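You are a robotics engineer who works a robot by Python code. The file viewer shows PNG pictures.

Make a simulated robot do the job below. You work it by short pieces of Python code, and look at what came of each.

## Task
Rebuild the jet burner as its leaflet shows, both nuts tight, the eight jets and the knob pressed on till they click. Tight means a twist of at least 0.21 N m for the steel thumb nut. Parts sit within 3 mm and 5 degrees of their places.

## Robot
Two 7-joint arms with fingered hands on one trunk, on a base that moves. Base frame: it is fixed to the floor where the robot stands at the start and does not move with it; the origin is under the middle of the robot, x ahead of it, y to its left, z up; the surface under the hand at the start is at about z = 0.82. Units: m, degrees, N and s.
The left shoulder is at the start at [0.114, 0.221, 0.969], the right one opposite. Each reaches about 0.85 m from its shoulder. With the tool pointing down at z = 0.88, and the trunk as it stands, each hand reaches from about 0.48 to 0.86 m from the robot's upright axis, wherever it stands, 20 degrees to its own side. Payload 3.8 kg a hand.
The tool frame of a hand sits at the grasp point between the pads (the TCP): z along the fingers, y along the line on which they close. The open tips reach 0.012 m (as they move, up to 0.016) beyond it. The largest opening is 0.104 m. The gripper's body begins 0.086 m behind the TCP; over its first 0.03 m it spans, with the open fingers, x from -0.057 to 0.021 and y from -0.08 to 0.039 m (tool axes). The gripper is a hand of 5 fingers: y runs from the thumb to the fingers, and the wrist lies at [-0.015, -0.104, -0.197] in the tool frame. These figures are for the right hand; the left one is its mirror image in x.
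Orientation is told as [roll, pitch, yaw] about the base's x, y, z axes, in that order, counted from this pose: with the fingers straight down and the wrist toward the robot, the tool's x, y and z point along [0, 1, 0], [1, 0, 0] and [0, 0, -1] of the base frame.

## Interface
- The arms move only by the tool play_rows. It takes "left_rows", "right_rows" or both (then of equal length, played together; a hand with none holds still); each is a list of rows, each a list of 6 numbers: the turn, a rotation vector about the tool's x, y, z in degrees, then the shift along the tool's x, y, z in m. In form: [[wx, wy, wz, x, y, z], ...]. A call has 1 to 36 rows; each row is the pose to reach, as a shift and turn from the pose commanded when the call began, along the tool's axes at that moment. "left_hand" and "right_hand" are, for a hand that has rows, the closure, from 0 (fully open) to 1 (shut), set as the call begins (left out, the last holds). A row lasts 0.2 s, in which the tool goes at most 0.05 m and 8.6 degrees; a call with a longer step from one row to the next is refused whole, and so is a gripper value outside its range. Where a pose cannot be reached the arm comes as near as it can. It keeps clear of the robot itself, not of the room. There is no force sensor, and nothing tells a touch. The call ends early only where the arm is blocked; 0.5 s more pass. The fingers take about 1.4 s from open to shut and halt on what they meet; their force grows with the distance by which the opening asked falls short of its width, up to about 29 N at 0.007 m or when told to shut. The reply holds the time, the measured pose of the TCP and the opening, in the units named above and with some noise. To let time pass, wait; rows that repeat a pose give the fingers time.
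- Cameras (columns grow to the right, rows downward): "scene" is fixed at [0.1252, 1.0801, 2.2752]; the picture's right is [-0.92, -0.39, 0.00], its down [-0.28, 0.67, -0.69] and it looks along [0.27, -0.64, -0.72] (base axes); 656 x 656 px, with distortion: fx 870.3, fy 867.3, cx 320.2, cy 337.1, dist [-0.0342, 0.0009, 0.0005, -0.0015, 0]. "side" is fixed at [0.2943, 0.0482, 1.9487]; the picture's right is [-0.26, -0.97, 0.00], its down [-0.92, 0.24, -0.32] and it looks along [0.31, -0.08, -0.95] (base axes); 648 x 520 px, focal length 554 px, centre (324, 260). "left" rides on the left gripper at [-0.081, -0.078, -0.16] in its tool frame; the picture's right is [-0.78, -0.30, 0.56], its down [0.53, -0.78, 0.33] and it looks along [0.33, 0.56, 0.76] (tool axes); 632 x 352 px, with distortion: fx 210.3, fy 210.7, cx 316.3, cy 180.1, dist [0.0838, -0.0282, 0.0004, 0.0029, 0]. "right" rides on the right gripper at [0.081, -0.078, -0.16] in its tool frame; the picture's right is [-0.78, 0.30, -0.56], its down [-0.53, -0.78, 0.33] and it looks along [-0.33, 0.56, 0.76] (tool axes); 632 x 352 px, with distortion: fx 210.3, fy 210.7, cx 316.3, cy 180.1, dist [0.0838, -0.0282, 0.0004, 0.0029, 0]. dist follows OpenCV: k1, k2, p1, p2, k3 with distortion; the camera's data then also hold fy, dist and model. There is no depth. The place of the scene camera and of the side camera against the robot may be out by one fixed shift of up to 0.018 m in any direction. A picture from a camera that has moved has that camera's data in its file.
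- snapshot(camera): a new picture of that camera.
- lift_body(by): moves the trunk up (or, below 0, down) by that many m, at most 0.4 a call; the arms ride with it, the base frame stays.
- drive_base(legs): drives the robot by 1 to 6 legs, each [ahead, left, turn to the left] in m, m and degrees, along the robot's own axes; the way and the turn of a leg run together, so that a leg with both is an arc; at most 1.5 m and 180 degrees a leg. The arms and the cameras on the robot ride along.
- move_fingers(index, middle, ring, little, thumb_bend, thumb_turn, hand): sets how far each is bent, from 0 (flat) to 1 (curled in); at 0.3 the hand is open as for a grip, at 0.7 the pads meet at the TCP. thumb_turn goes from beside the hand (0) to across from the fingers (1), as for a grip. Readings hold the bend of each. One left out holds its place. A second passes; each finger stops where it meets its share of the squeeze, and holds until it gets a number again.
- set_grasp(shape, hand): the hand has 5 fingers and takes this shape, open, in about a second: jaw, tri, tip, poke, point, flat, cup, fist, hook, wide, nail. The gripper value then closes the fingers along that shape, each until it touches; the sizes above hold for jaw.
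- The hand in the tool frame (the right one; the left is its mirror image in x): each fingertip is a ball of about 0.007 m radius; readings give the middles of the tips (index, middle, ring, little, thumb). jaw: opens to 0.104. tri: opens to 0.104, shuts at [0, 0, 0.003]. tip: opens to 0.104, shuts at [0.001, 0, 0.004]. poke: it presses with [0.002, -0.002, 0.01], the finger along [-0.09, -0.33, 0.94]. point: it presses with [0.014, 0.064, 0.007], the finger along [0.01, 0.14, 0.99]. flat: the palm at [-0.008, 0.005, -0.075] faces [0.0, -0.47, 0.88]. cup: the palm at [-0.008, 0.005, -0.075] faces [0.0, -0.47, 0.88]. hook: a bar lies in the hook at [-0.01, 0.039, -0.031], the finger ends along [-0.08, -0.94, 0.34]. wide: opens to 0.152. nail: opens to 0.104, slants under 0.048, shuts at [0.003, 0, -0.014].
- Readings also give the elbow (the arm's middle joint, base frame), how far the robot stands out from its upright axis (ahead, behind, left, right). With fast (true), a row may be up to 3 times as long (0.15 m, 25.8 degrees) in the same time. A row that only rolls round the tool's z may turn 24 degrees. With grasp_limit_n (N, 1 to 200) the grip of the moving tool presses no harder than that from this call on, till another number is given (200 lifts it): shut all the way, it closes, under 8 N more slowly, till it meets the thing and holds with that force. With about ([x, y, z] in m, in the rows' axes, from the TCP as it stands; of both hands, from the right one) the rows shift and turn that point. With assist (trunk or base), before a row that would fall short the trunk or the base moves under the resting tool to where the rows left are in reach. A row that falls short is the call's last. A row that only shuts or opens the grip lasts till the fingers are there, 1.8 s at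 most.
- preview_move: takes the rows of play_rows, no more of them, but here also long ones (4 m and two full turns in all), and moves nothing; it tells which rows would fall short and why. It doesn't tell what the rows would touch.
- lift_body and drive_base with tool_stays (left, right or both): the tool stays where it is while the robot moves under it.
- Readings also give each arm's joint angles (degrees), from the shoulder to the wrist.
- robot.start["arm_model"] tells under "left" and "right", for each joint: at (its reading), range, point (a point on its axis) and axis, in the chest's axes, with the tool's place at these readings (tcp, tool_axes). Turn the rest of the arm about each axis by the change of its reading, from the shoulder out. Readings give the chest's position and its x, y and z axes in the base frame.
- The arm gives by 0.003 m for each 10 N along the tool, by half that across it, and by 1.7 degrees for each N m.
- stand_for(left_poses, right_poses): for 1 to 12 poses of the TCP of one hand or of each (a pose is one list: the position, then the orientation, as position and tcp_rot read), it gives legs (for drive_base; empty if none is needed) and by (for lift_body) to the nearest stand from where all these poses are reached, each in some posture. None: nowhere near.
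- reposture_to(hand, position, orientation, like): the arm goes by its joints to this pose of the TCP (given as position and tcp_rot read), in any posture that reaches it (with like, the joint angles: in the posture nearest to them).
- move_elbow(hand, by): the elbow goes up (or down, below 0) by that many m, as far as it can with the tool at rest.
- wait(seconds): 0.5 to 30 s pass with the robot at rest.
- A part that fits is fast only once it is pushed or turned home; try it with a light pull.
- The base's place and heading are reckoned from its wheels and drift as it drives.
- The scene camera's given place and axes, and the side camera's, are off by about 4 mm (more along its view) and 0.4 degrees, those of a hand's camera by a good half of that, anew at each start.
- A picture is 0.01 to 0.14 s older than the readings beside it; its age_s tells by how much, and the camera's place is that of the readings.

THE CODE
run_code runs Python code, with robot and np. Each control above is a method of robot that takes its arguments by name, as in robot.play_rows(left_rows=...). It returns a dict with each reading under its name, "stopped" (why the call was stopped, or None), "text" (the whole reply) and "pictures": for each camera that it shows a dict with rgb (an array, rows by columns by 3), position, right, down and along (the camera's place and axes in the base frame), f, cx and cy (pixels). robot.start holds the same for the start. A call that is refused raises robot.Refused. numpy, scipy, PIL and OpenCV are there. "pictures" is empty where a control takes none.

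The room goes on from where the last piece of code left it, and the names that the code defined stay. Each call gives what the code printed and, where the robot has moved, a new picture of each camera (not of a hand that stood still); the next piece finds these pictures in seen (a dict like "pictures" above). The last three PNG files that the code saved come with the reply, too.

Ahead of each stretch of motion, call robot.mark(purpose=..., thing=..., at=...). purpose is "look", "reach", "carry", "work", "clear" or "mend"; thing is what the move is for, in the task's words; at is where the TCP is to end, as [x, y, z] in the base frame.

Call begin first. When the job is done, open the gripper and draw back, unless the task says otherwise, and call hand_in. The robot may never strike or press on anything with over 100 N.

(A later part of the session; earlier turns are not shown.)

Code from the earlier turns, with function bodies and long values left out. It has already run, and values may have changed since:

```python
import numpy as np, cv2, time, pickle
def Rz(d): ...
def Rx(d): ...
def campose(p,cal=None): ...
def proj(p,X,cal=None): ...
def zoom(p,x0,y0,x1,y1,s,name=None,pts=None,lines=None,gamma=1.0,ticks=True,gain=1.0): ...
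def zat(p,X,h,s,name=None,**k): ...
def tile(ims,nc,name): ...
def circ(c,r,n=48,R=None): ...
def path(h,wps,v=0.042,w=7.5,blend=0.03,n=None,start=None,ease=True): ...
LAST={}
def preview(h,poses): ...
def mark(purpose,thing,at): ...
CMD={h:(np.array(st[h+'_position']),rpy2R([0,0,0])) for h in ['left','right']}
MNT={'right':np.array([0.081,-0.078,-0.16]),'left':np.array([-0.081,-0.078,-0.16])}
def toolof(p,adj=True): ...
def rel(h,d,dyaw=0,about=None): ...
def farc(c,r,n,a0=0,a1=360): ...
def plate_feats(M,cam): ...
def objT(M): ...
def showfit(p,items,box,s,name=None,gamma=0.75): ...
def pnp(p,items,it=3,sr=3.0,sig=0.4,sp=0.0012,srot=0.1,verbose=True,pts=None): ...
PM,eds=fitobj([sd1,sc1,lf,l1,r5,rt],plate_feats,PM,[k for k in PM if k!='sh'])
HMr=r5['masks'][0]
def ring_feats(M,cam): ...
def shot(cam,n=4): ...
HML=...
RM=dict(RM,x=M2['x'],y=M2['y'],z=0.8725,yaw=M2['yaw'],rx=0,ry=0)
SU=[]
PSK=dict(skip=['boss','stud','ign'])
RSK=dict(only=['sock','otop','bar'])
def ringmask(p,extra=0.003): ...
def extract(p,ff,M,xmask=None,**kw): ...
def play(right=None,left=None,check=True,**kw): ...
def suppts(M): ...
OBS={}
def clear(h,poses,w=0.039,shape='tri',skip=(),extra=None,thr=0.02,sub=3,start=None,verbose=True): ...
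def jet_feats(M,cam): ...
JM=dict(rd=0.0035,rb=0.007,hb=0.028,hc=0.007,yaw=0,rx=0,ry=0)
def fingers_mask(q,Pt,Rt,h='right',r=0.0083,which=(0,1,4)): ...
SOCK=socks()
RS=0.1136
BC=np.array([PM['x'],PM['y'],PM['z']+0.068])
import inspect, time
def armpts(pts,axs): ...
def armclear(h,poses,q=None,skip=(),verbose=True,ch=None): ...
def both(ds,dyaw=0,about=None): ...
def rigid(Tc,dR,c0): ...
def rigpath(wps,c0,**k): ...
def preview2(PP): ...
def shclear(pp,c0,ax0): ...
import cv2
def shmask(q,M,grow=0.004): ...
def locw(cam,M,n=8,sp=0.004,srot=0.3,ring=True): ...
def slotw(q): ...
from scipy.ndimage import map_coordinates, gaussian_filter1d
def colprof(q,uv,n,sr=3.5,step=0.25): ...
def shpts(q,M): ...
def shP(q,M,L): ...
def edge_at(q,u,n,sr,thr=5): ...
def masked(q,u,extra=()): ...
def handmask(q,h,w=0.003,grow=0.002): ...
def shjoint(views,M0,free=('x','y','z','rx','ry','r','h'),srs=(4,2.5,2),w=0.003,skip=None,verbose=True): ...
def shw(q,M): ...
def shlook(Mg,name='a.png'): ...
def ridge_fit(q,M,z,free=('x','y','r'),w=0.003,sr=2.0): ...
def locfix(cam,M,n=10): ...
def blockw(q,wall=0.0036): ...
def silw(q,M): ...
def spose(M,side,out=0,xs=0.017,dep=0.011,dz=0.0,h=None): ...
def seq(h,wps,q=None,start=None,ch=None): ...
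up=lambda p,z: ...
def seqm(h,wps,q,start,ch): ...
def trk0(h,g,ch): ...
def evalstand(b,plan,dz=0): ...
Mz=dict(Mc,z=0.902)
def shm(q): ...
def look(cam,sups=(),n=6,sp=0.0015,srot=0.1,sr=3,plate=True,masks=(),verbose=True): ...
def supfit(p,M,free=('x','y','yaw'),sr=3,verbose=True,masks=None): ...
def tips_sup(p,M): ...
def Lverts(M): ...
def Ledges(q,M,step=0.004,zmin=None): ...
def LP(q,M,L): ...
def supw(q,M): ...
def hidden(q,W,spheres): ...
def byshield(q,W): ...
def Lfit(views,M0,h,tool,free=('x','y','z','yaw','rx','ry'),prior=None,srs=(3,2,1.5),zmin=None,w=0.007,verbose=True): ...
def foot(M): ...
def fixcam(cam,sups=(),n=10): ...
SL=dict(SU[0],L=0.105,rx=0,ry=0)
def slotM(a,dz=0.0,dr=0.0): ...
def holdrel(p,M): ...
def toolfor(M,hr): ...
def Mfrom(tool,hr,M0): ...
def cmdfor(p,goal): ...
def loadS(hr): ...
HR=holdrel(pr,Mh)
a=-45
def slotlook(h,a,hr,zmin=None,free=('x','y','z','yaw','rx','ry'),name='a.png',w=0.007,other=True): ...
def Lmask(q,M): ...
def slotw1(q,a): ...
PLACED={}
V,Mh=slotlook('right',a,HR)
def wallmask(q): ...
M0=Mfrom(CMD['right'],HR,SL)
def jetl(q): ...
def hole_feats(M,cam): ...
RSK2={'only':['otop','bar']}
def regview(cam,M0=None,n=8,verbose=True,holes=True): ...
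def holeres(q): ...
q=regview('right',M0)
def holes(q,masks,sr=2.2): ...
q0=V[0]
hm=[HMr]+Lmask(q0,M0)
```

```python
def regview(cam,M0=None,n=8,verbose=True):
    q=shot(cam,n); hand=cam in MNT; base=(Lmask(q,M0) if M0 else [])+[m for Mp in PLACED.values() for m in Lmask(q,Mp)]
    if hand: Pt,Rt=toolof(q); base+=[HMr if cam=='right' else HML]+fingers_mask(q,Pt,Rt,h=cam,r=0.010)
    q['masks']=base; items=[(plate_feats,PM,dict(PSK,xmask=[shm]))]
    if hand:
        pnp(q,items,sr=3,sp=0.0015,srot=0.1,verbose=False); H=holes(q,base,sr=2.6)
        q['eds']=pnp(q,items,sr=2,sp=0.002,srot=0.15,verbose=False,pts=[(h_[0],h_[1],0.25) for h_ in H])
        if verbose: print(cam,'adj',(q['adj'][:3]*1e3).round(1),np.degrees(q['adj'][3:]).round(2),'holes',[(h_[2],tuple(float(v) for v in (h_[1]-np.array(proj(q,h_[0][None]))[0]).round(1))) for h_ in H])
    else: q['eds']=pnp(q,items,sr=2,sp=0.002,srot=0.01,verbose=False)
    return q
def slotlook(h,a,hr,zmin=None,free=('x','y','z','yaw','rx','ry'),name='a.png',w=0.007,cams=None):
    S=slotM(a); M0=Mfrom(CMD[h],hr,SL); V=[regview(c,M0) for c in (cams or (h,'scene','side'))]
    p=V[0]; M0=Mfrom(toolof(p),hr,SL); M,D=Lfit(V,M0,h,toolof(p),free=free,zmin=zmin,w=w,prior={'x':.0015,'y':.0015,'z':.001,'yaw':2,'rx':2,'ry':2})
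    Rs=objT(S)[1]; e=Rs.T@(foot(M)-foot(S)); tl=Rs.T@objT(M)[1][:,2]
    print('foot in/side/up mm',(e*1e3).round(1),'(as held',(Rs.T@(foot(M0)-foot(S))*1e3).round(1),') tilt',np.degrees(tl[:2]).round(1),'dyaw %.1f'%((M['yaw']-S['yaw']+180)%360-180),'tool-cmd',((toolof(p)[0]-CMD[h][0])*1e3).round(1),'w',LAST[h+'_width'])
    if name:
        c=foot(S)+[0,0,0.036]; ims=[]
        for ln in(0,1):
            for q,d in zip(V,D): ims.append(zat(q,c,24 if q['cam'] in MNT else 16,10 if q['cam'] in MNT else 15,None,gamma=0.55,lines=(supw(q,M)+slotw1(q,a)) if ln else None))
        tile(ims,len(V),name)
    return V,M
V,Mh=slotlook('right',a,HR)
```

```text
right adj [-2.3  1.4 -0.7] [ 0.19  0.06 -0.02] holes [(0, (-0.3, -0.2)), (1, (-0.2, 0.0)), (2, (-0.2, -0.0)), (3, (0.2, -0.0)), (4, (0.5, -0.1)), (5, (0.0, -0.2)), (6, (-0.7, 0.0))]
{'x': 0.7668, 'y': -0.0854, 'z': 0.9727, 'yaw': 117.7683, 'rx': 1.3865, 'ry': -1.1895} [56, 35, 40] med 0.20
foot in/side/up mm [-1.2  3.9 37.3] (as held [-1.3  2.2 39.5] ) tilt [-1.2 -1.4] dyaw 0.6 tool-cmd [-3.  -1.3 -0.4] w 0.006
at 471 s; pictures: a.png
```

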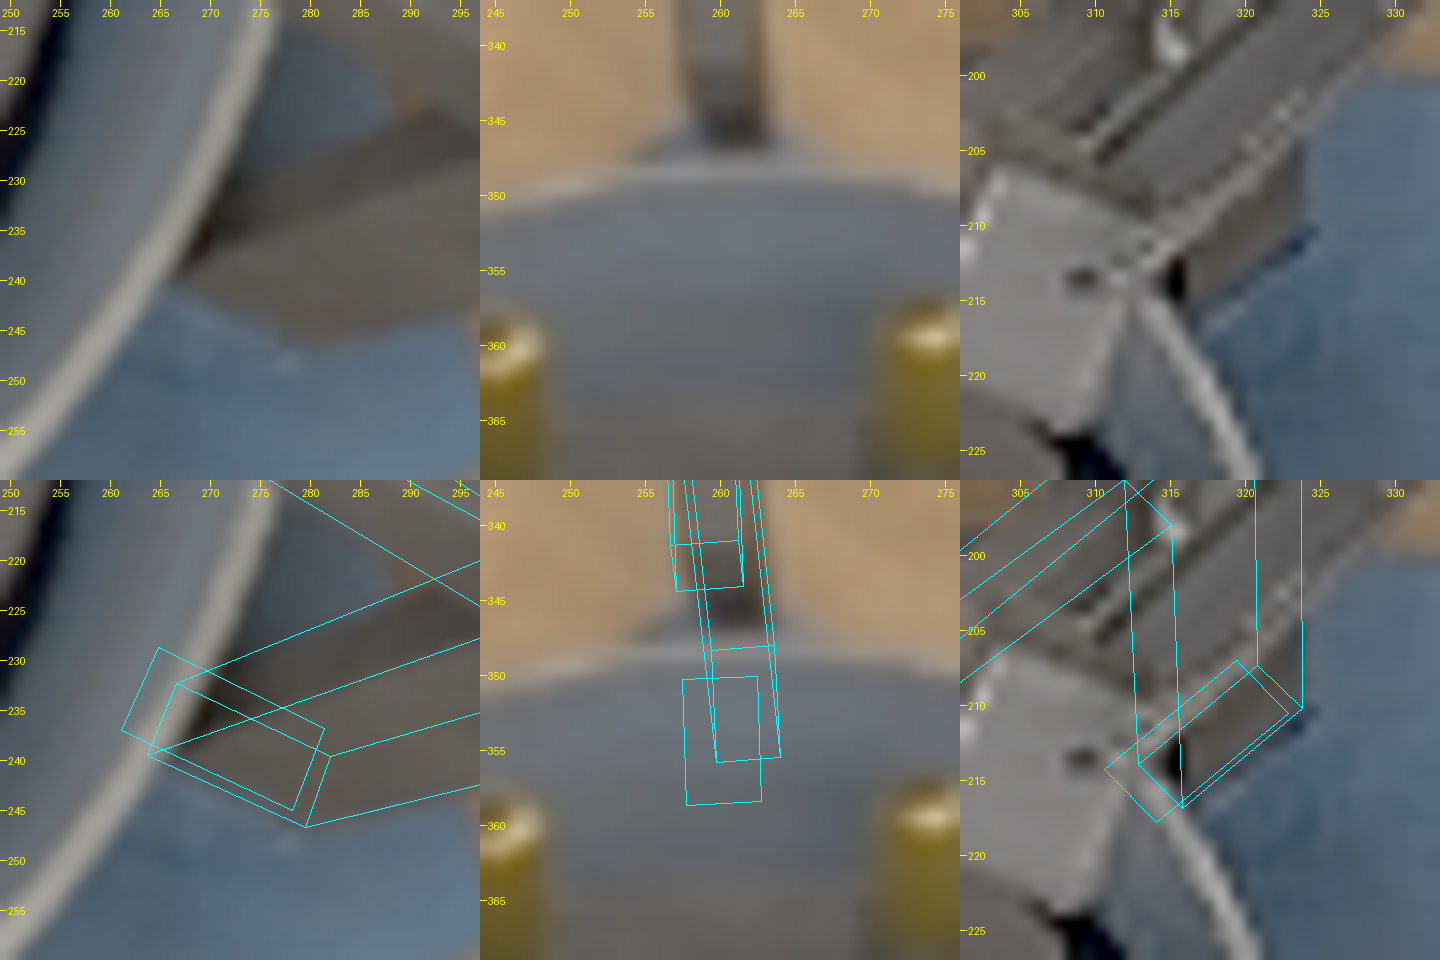

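```python
def slotlook(h,a,hr,zmin=None,free=('x','y','z','yaw','rx','ry'),name='a.png',w=0.007,cams=None):
    S=slotM(a); M0=Mfrom(CMD[h],hr,SL); V=[regview(c,M0,verbose=False) for c in (cams or (h,'scene','side'))]
    p=V[0]; M0=Mfrom(toolof(p),hr,SL); M,D=Lfit(V,M0,h,toolof(p),free=free,zmin=zmin,w=w,prior={'x':.0007,'y':.0007,'z':.00012,'yaw':1.5,'rx':1.5,'ry':1.5})
    Rs=objT(S)[1]; e=Rs.T@(foot(M)-foot(S)); tl=Rs.T@objT(M)[1][:,2]
    print('foot in/side/up mm',(e*1e3).round(1),'(as held',(Rs.T@(foot(M0)-foot(S))*1e3).round(1),') tilt',np.degrees(tl[:2]).round(1),'dyaw %.1f'%((M['yaw']-S['yaw']+180)%360-180),'tool-cmd',((toolof(p)[0]-CMD[h][0])*1e3).round(1),'w',LAST[h+'_width'])
    if name:
        c=foot(S)+[0,0,0.036]; ims=[]
        for ln in(0,1):
            for q,d in zip(V,D): ims.append(zat(q,c,24 if q['cam'] in MNT else 16,10 if q['cam'] in MNT else 15,None,gamma=0.55,lines=(supw(q,M)+slotw1(q,a)) if ln else None))
        tile(ims,len(V),name)
    return V,M
V,Mh=slotlook('right',a,HR,name=None); HR=holdrel(V[0],Mh)
g=cmdfor(V[0],toolfor(slotM(a,0.0345),HR))
play(right=[up(g,0.003),g],quiet=True)
V,Mh=slotlook('right',a,HR)
```

```text
{'x': 0.7668, 'y': -0.0855, 'z': 0.9727, 'yaw': 117.7581, 'rx': 1.3776, 'ry': -1.2303} [55, 35, 40] med 0.22
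foot in/side/up mm [-1.2  3.9 37.4] (as held [-1.3  2.2 39.6] ) tilt [-1.2 -1.4] dyaw 0.6 tool-cmd [-3.  -1.3 -0.4] w 0.006
{'x': 0.7675, 'y': -0.0809, 'z': 0.9699, 'yaw': 117.0474, 'rx': -0.0107, 'ry': 0.2094} [60, 35, 32] med 0.23
foot in/side/up mm [-0.1 -1.5 34.2] (as held [ 0.3 -1.4 34.3] ) tilt [0.2 0. ] dyaw -0.1 tool-cmd [-1.9 -0.6 -0.6] w 0.006
at 472 s; pictures: scene, right, side, a.png
```

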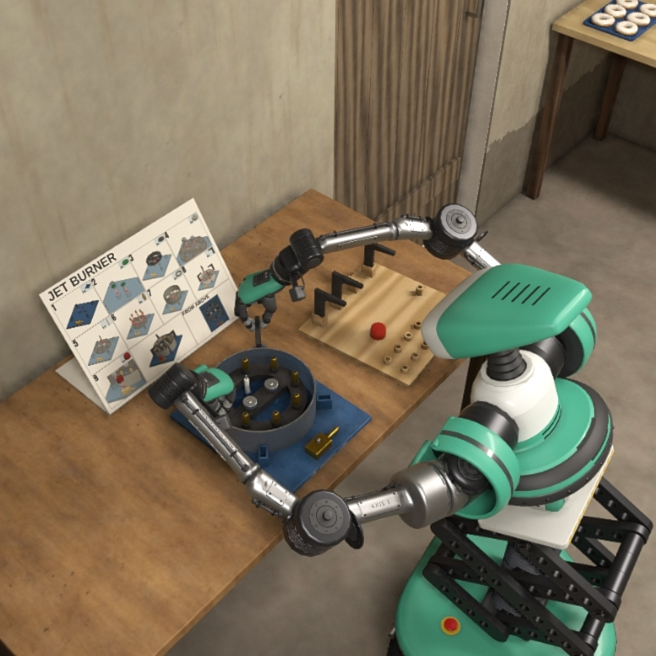

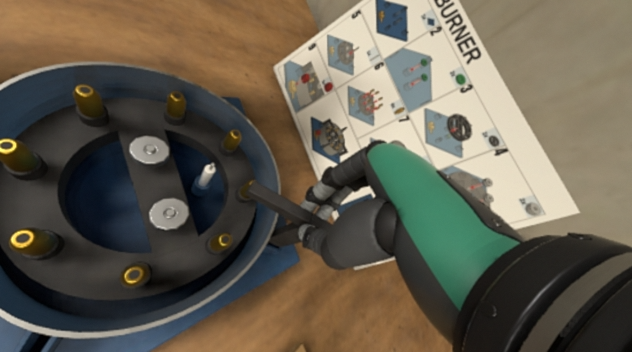

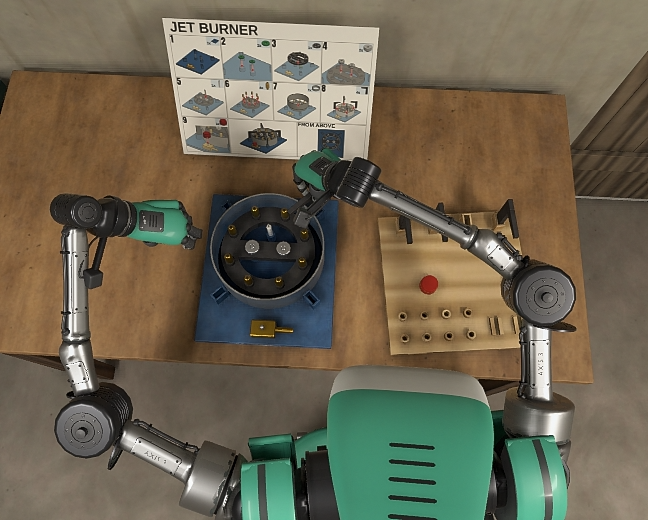

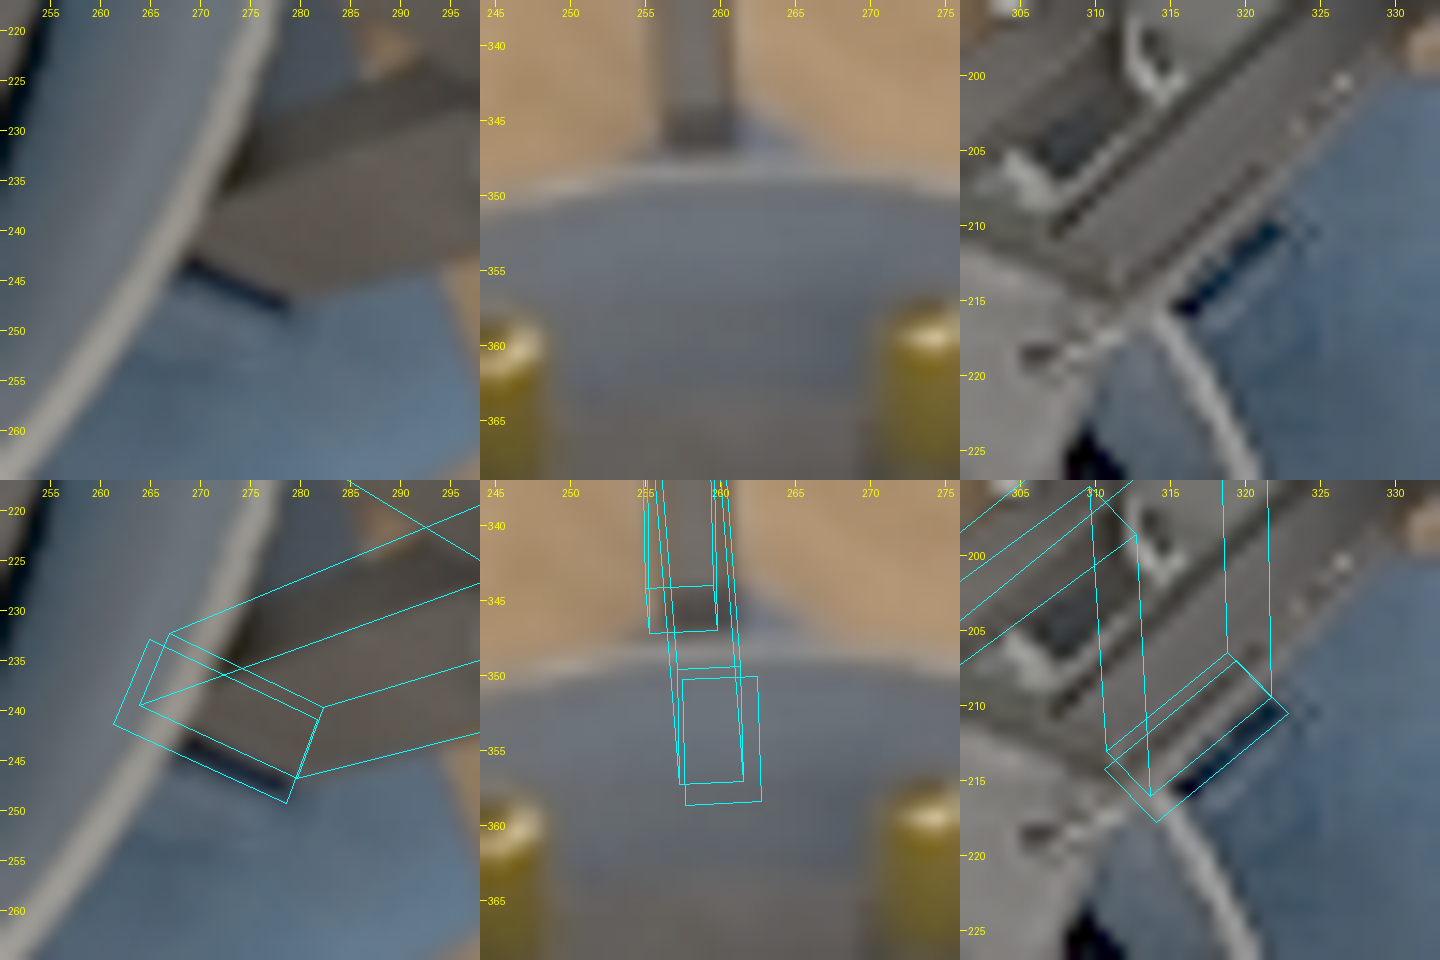

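```python
def sfeed(h,a,V,M,depth=0.004,gain=0.9,bias=(0,0)):
    S=slotM(a); Rs=objT(S)[1]; e=Rs.T@(foot(M)-foot(S)); d=Rs@[-e[0]*gain+bias[0],-e[1]*gain+bias[1],0]; hh=e[2]-PM['qh']
    play(**{h:[rel(h,d+[0,0,-z]) for z in(0.0005,hh*0.6,hh+0.0005,hh+depth*0.55,hh+depth)]},quiet=True)
HR=holdrel(V[0],Mh); mark('work','pot support',toolfor(slotM(a),HR)[0])
sfeed('right',a,V,Mh)
V,Mh=slotlook('right',a,HR,zmin=0.865)
```

```text
{'x': 0.767, 'y': -0.0801, 'z': 0.9617, 'yaw': 117.1753, 'rx': 0.7548, 'ry': -0.0459} [49, 29, 22] med 0.27
foot in/side/up mm [ 1.4  0.  26.1] (as held [ 0.9 -0.9 26.1] ) tilt [-0.  -0.8] dyaw 0.0 tool-cmd [-1.4  0.7 -1.5] w 0.006
at 473 s; pictures: scene, right, side, a.png
```

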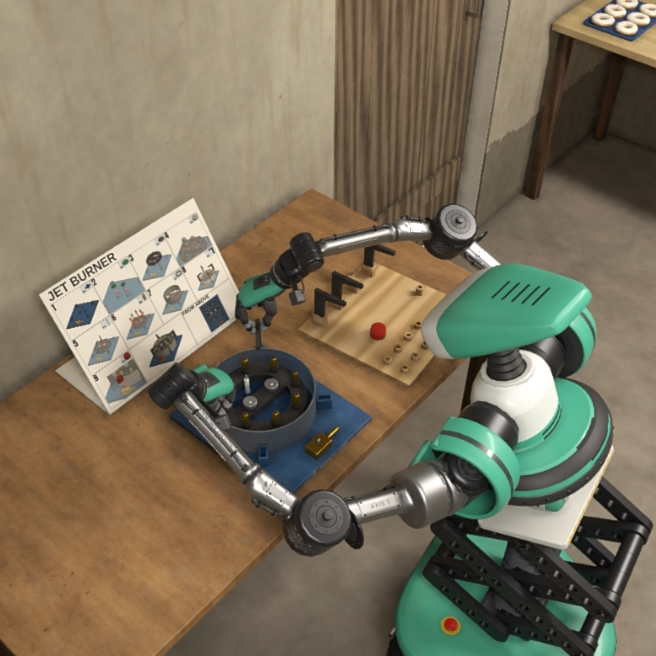

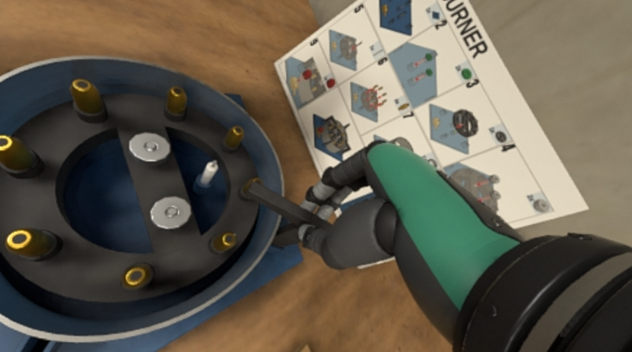

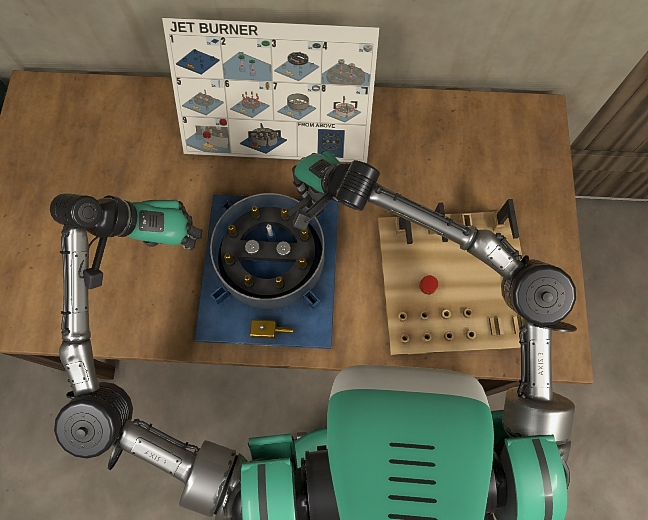

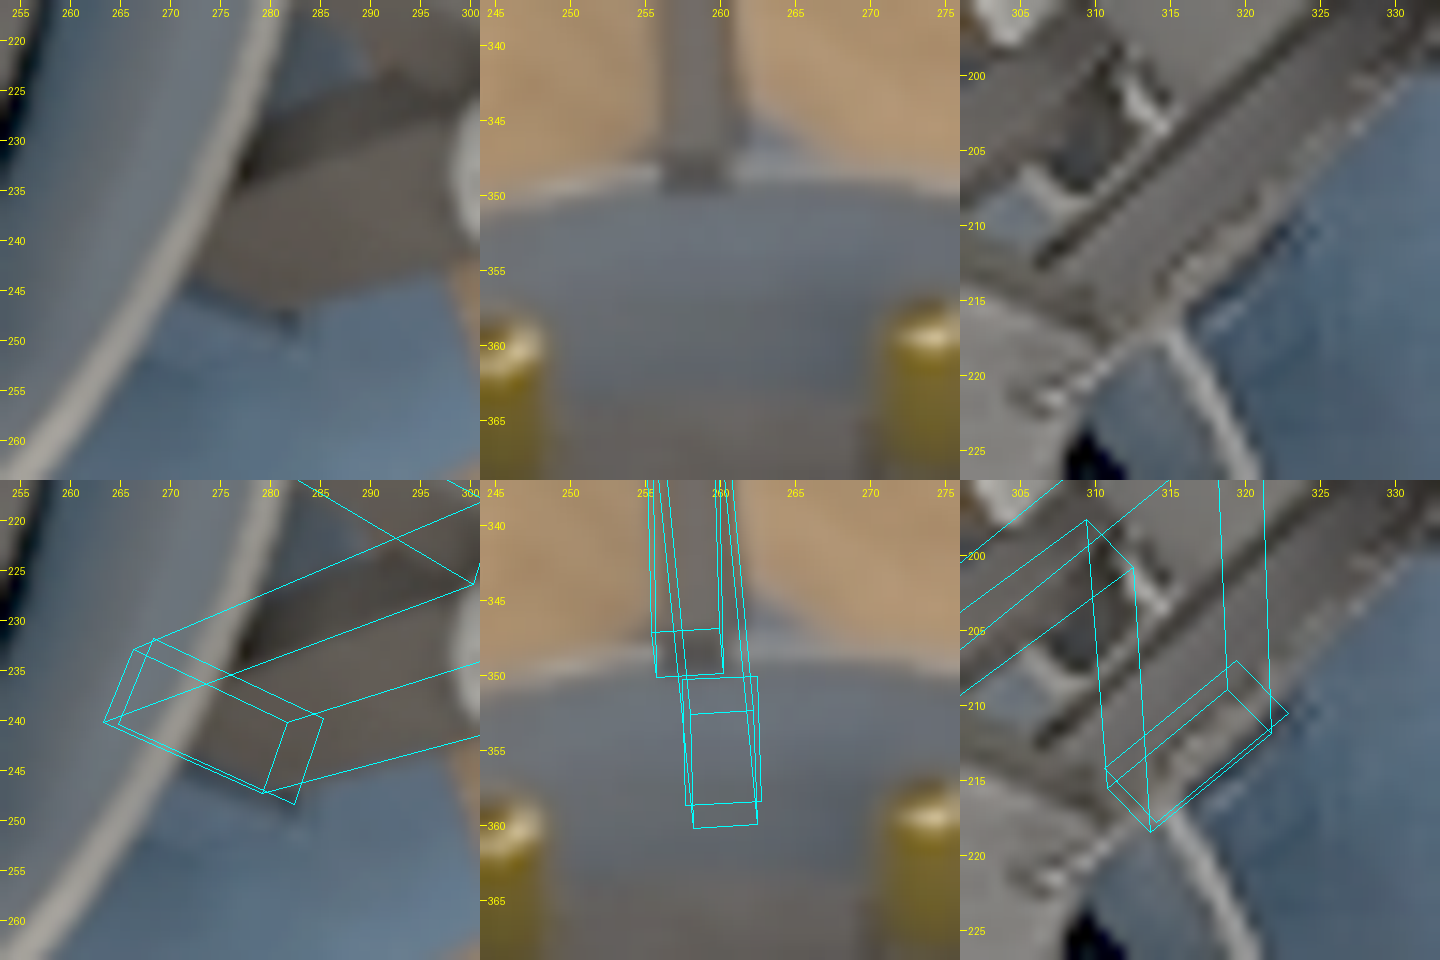

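```python
def sseat(h,a,V,M,over=0.0018):
    S=slotM(a); Rs=objT(S)[1]; e=Rs.T@(foot(M)-foot(S)); et=Rs.T@(objT(M)[0]-objT(S)[0]); d=Rs@[-et[0]*0.6,-et[1]*0.6,0]; H=e[2]
    play(**{h:[rel(h,d*s+[0,0,-z]) for s,z in((0.5,H*0.2),(1,H*0.5),(1,H*0.78),(1,H*0.95),(1,H+over))]},quiet=True)
sseat('right',a,V,Mh)
V,Mh=slotlook('right',a,HR,zmin=0.865); print(tips_sup(V[0],Mh))
```

```text
{'x': 0.7667, 'y': -0.0816, 'z': 0.9349, 'yaw': 117.5642, 'rx': 0.6624, 'ry': 0.3123} [30, 25, 23] med 0.25
foot in/side/up mm [-0.5  0.8 -0.7] (as held [-0.2 -0.  -0.8] ) tilt [ 0.3 -0.7] dyaw 0.4 tool-cmd [-1.7  0.2 -0.4] w 0.0062
index [27.2 -8.1 -8.9] | middle [10.3 -7.9 -8.1] | thumb [19.8 11.5 -7.1]
at 475 s; pictures: scene, right, side, a.png
```

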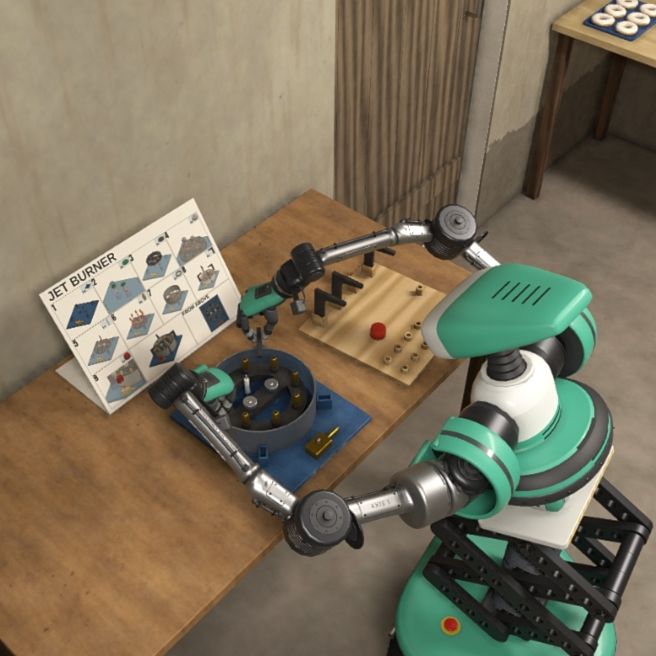

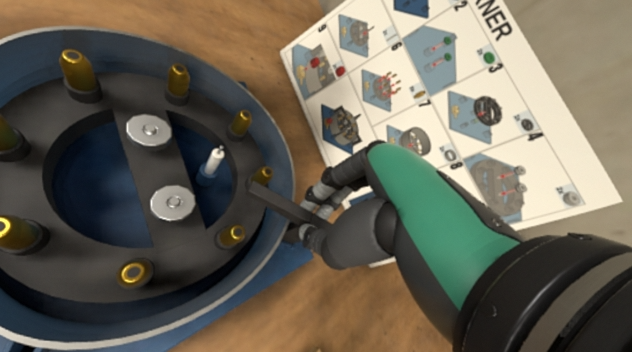

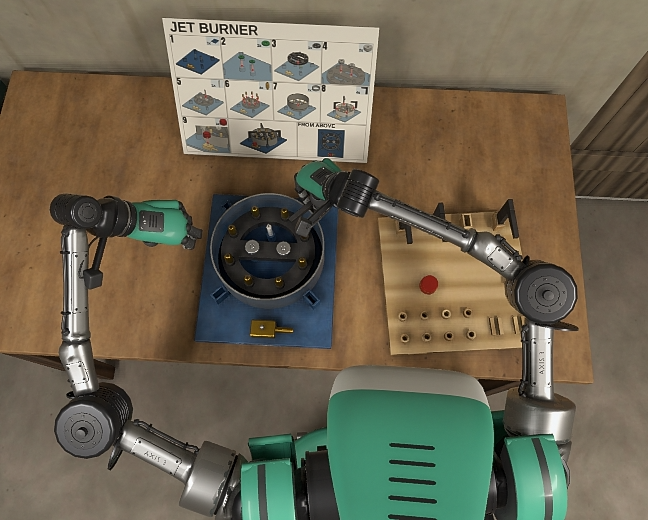

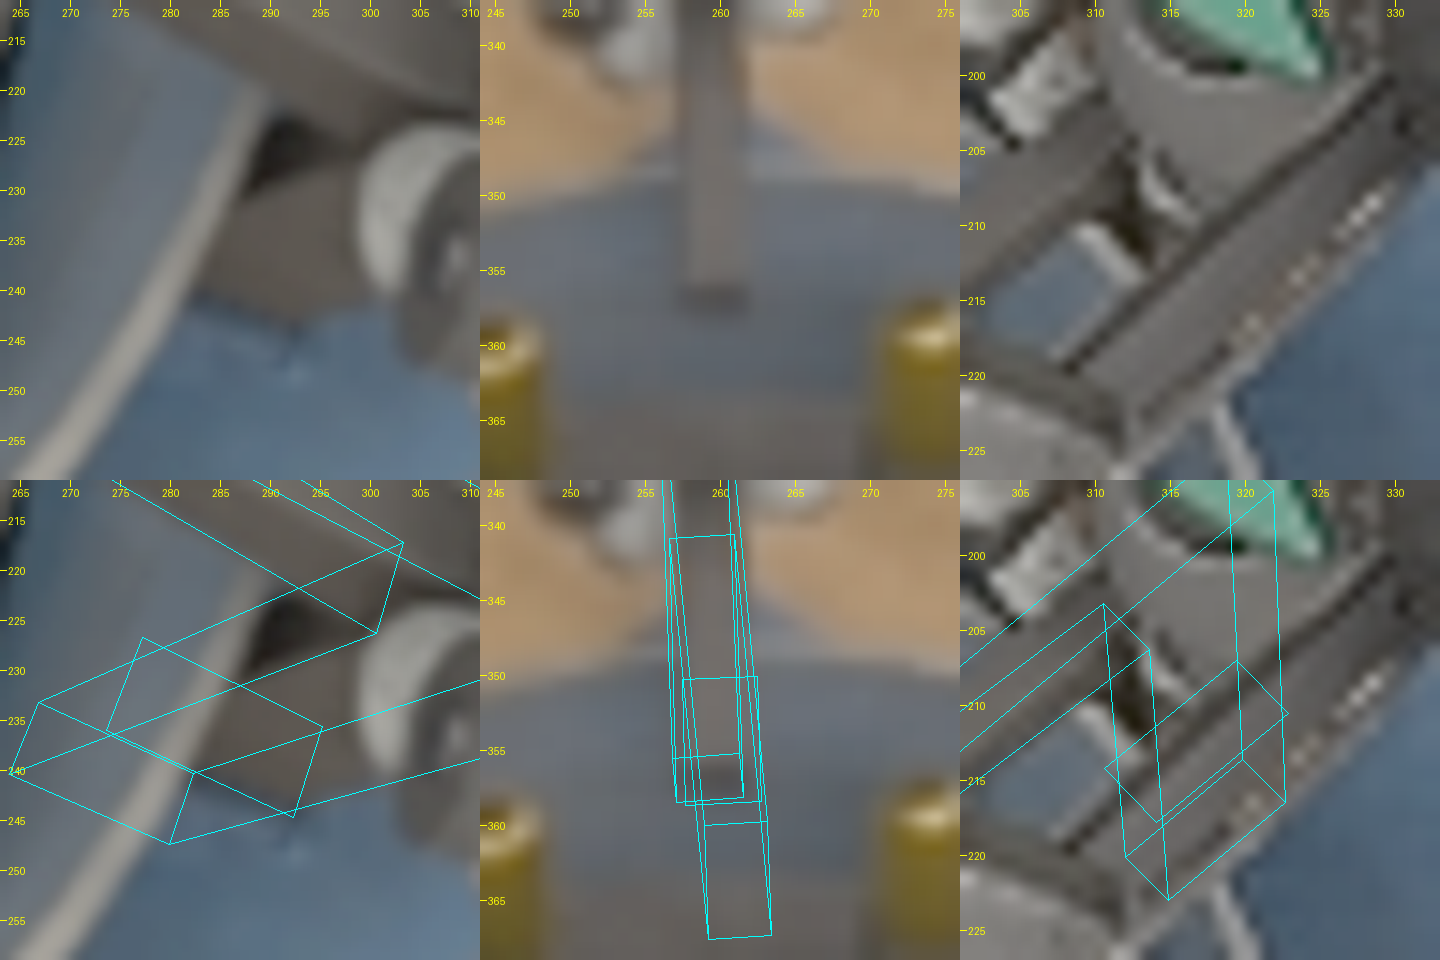

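```python
PLACED[a]=slotM(a); OBS['P%d'%a]=suppts(PLACED[a])
ETR={'right':np.array([-0.0015,-0.0005,0.0]),'left':np.array([0.0,-0.0007,0.0])}
def sreach(h,side,i,out,via,extra=None,xs=0.018,release=True):
    g=spose(SU[i],side,out,xs=xs,h=h); g=(g[0]-ETR[h],g[1])
    wps=([up(CMD[h],0.035)] if release else [])+via(g)+[up(g,0.045),g]
    pp=path(h,wps,v=0.045,w=8.2,blend=0.025); t=preview(h,pp); print(len(pp),t[:120].split('\n')[0]); assert t.startswith('every')
    b=clear(h,pp,w=0.027,thr=0.025); b2,_=armclear(h,pp)
    assert all(v[0]>(0.004 if k[0]=='P' or k=='SU%d'%i else 0.008) for k,v in b.items()) and all(v[0]>0.02 for v in b2.values())
    return pp,g
pp,g=sreach('right',1,3,10,lambda g:[(np.array([0.70,-0.27,0.99]),Rz(-22)@g[1])])
mark('clear','pot support',CMD['right'][0]+[0,0,0.035]); play(right=[CMD['right']],rh=0.74,quiet=True)
mark('reach','pot support',g[0]); play(right=pp)
pr=look('right',(0,1)); M=supfit(pr,SU[3]); print(tips_sup(pr,M))
s=regview('scene'); sd=regview('side')
Mp,D=Lfit([s,sd],PLACED[a],'right',CMD['right'],zmin=0.865,prior={'z':0.003}); print((objT(slotM(a))[1].T@(objT(Mp)[0]-objT(slotM(a))[0])*1e3).round(1))
zoom(pr,220,130,380,290,5,'b.png',gamma=0.6,lines=supw(pr,M))
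```

```text
13 every row is in reach
clear: P-45 7mm row1 thumb, SU3 8mm row12 thumb, shield 23mm row1 index
right arm: table 108mm r13 | end q [ 122.   49.  -82.   57.  127. -105.  -64.] elbow [ 0.357 -0.519  1.023] maxerr 0.0
right t 479.6 pos [ 0.6409 -0.4442  0.9293] err mm [-1.3 -0.2  0.3] rot [10.0, 0.0, 78.9] cmd [10.   0.  78.2] w 0.0265 q [122.0, 49.5, -81.6, 57.0, 126.6, -105.6, -64.2] stopped None
pnp right [-0.46  0.34 -1.53] [0.05 0.07 0.08] n 143 med 0.1
{'x': (0.6586, 0.0002), 'y': (-0.4476, 0.0005), 'yaw': (168.7386, 0.4644)} n 24 med 0.08
index [ 29.1 -20.5 -11.8] | middle [ 11.6 -20.7 -14.2] | thumb [ 20.1  22.8 -12.3]
{'x': 0.7663, 'y': -0.0784, 'z': 0.9384, 'yaw': 118.1646, 'rx': 1.0821, 'ry': 1.3847} [42, 49] med 0.18
[ 3.1 -1.6  2.8]
at 480 s; pictures: scene, right, side, b.png
```

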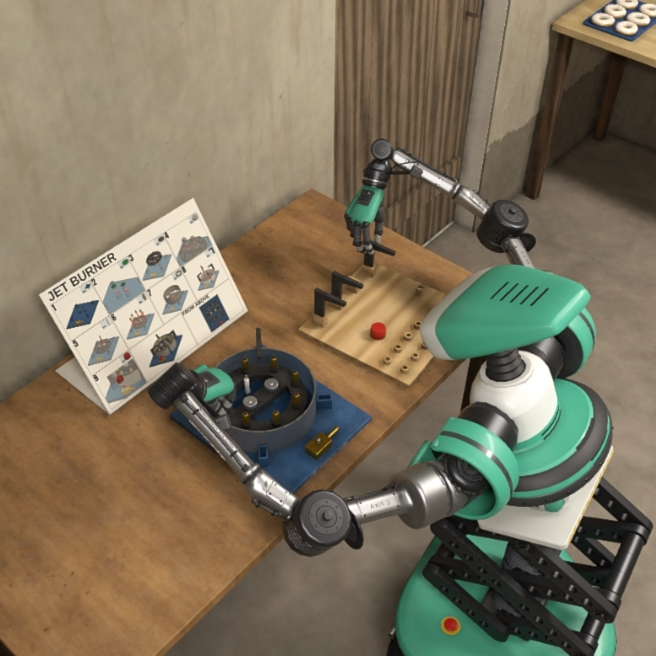

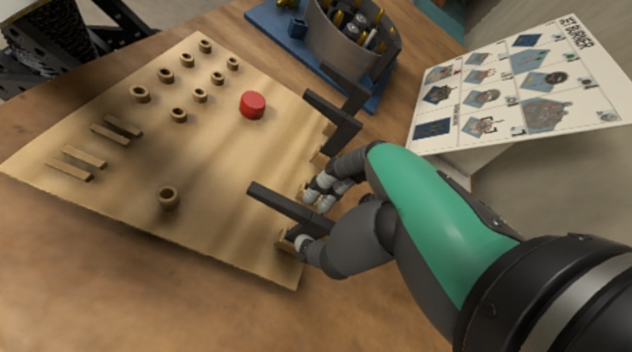

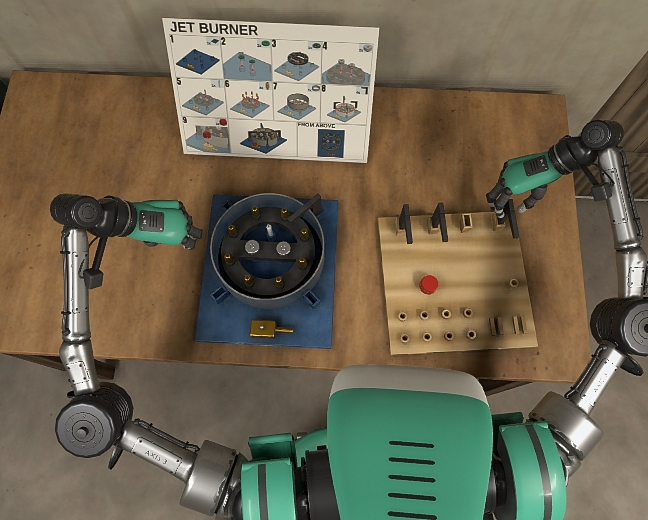

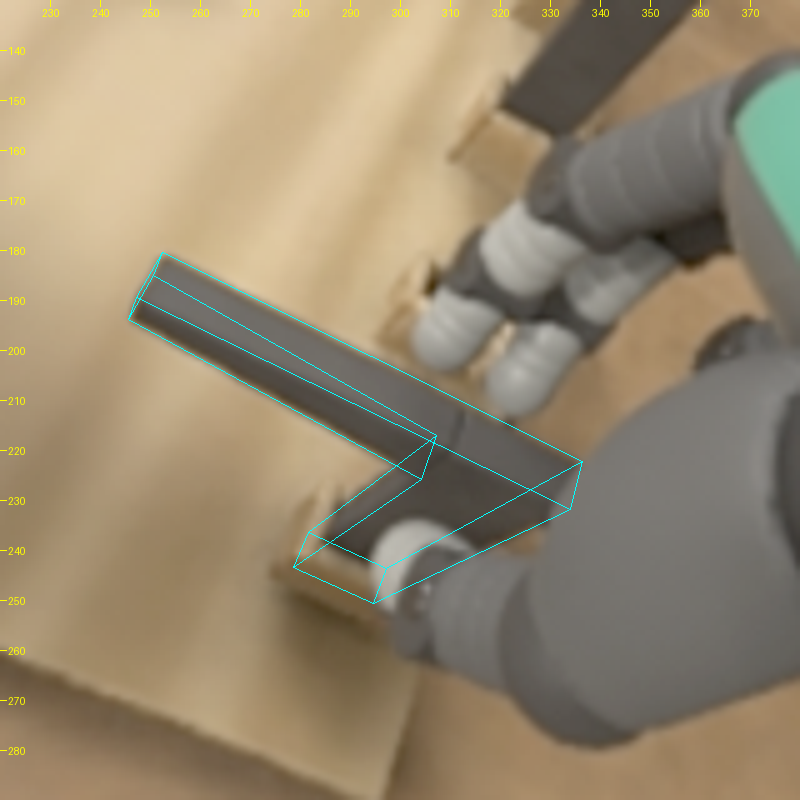

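```python
def spick(h,i,M,others):
    k='rh' if h=='right' else 'lh'
    play(**{h:[CMD[h]],k:0.965},grasp_limit_n=18,quiet=True)
    mark('carry','pot support',CMD[h][0]+[0,0,0.05])
    play(**{h:[rel(h,(0,0,z)) for z in(0.003,0.010,0.020,0.032,0.043,0.05)]},quiet=True)
    print('w',LAST[h+'_width'],LAST[h+'_fingertips']); OBS.pop('SU%d'%i)
    p=look(h,others); s=fixcam('scene',others); sd=fixcam('side',others)
    Mh,D=Lfit([p,s,sd],dict(SL,x=M['x'],y=M['y'],z=M['z']+0.0495,yaw=M['yaw']),h,toolof(p),prior={'z':0.001}); print(tips_sup(p,Mh),foot(Mh).round(4))
    c=objT(Mh)[0]+[-0.02,0,-0.045]
    tile([zat(p,c,55,5,None,gamma=0.6,lines=supw(p,Mh)),zat(s,c,27,10,None,gamma=0.6,lines=supw(s,Mh)),zat(sd,c,27,10,None,gamma=0.6,lines=supw(sd,Mh))],3,'a.png')
    return p,Mh,holdrel(p,Mh)
pr,Mh,HR=spick('right',3,M,(0,1))
def scarry(h,a,hr,feet,go=True):
    """feet: way points of the foot, with the share of the turn done there"""
    M0=Mfrom(CMD[h],hr,SL); S=slotM(a,0.038,0.001); dy=feet[-1]; wps=[]
    for (x,y,z),s_ in feet[:-1]:
        yaw=M0['yaw']+dy*s_; Mw=dict(SL,yaw=yaw,x=0,y=0,z=0); o_=np.array([x,y,z])-foot(Mw); Mw.update(x=o_[0],y=o_[1],z=o_[2]); wps.append(toolfor(Mw,hr))
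    g=toolfor(S,hr); g=(g[0]-ESL[h],g[1]); wps.append(g)
    pp=path(h,wps,v=0.04,w=8,blend=0.03); t=preview(h,pp); print(len(pp),t[:200].split('\n')[0])
    b=clear(h,pp,w=0.007,extra=loadS(hr),thr=0.03); b2,_=armclear(h,pp)
    ok=t.startswith('every') and min([v[0] for k,v in b.items() if k not in('slots','shield')]+[1])>0.012 and min(v[0] for v in b.values())>0.004 and all(v[0]>0.02 for v in b2.values())
    if go and ok: mark('carry','pot support',toolfor(slotM(a),hr)[0]); play(**{h:pp})
    return ok
ESL={'right':np.array([-0.0018,-0.0005,-0.0005]),'left':np.array([0,-0.0007,0])}
a=-135; ft=foot(slotM(a)); print(ft)
FEET=[((0.585,-0.39,0.886),0.15),((0.55,-0.26,0.888),0.45),((0.54,-0.10,0.886),0.82),((ft[0]-0.02,ft[1]-0.012,0.879),1.0),-141.2]
print(scarry('right',a,HR,FEET,go=False))
```

```text
w 0.0065 [[0.0081, 0.0077, 0.0034], [-0.0093, 0.0096, 0.0042], [-0.0246, -0.0046, -0.0659], [-0.0377, -0.0062, -0.0715], [-0.0001, -0.0114, 0.0031]]
pnp right [ 0.2   0.14 -0.23] [0.09 0.06 0.09] n 155 med 0.11
pnp scene [-0.14  0.14 -0.02] [-0.  0. -0.] n 91 med 0.1
pnp side [ 0.23 -0.04 -0.18] [-0.  0. -0.] n 96 med 0.1
{'x': 0.6598, 'y': -0.4478, 'z': 0.984, 'yaw': 169.4047, 'rx': -1.0755, 'ry': -1.1752} [52, 62, 56] med 0.18
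index [29.1 -8.4 -9.5] | middle [ 12.   -9.8 -13. ] | thumb [ 21.3  10.9 -10.1] [ 0.6468 -0.4433  0.8793]
[ 0.5818 -0.0139  0.8306]
21 every row is in reach
clear: shield 7mm row21 load, slots 7mm row21 load, ring 24mm row21 load
right arm: table 109mm r5 | end q [ 151.   -8.  -96.   82.  102. -109.  140.] elbow [ 0.408 -0.254  1.164] maxerr 0.1
True
at 483 s; pictures: scene, right, side, a.png
```

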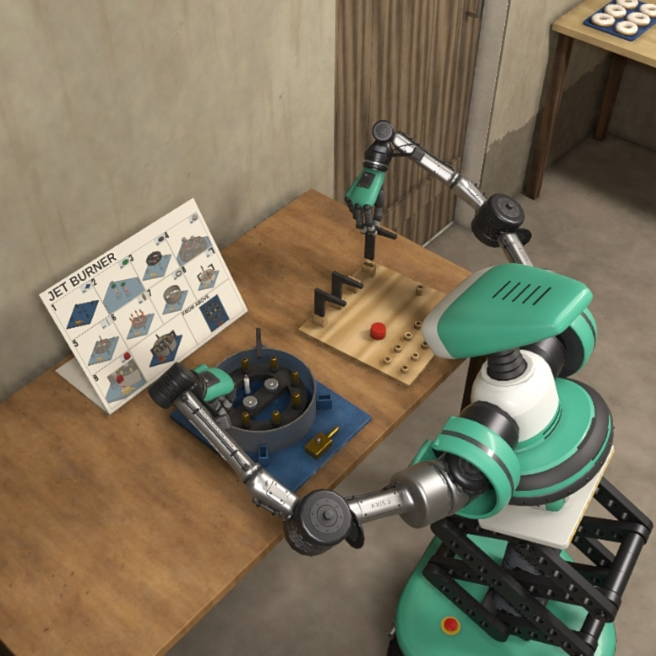

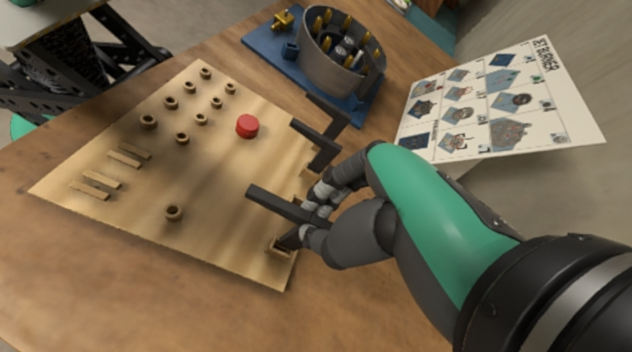

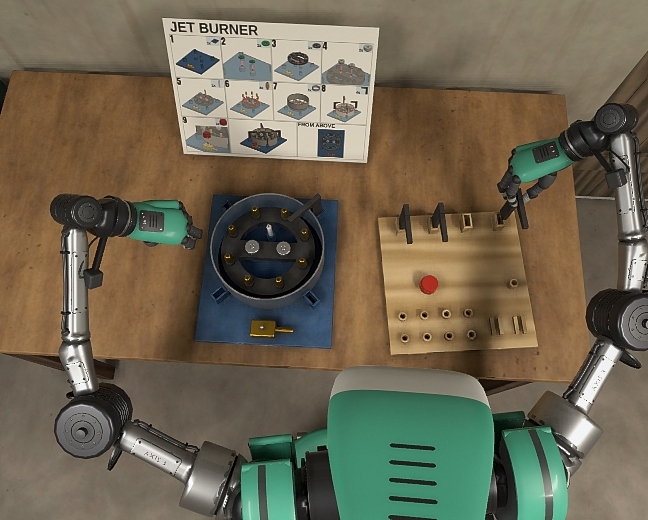

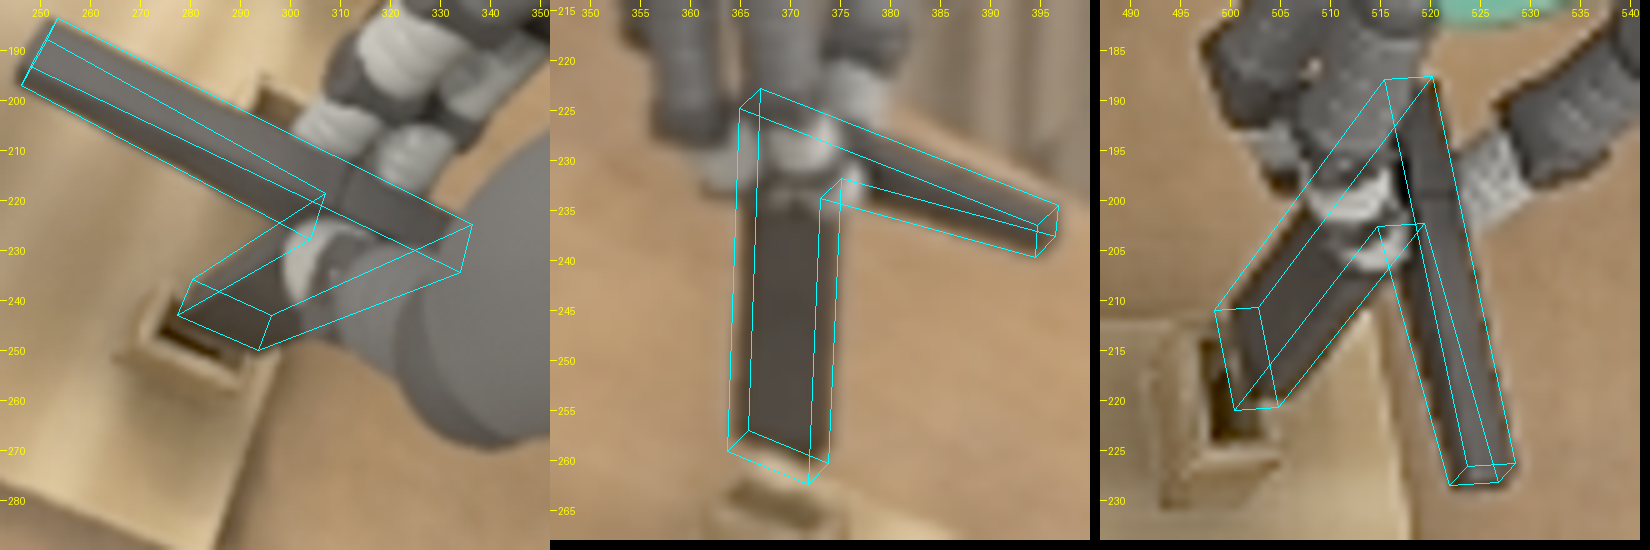

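```python
assert scarry('right',a,HR,FEET)
V,Mh=slotlook('right',a,HR); print(LAST['right_elbow'])
```

```text
21 every row is in reach
clear: shield 7mm row21 load, slots 7mm row21 load, ring 24mm row21 load
right arm: table 109mm r5 | end q [ 151.   -8.  -96.   82.  102. -109.  140.] elbow [ 0.408 -0.254  1.164] maxerr 0.1
right t 487.7 pos [ 0.5926 -0.0092  0.9646] err mm [ 1.5  0.9 -2.3] rot [9.0, 1.1, -63.4] cmd [  9.    1.  -64.1] w 0.0066 q [151.6, -7.5, -96.1, 81.5, 102.2, -108.6, 139.6] stopped None
{'x': 0.5723, 'y': -0.0156, 'z': 0.9725, 'yaw': 27.1812, 'rx': 0.1996, 'ry': 0.4675} [37, 55, 5] med 0.26
foot in/side/up mm [ 1.4  3.1 36.8] (as held [ 1.1  0.9 36.9] ) tilt [ 0.5 -0.2] dyaw 0.0 tool-cmd [-0.8  1.6 -1.6] w 0.0066
[0.4097, -0.2481, 1.163]
at 488 s; pictures: scene, right, side, a.png
```

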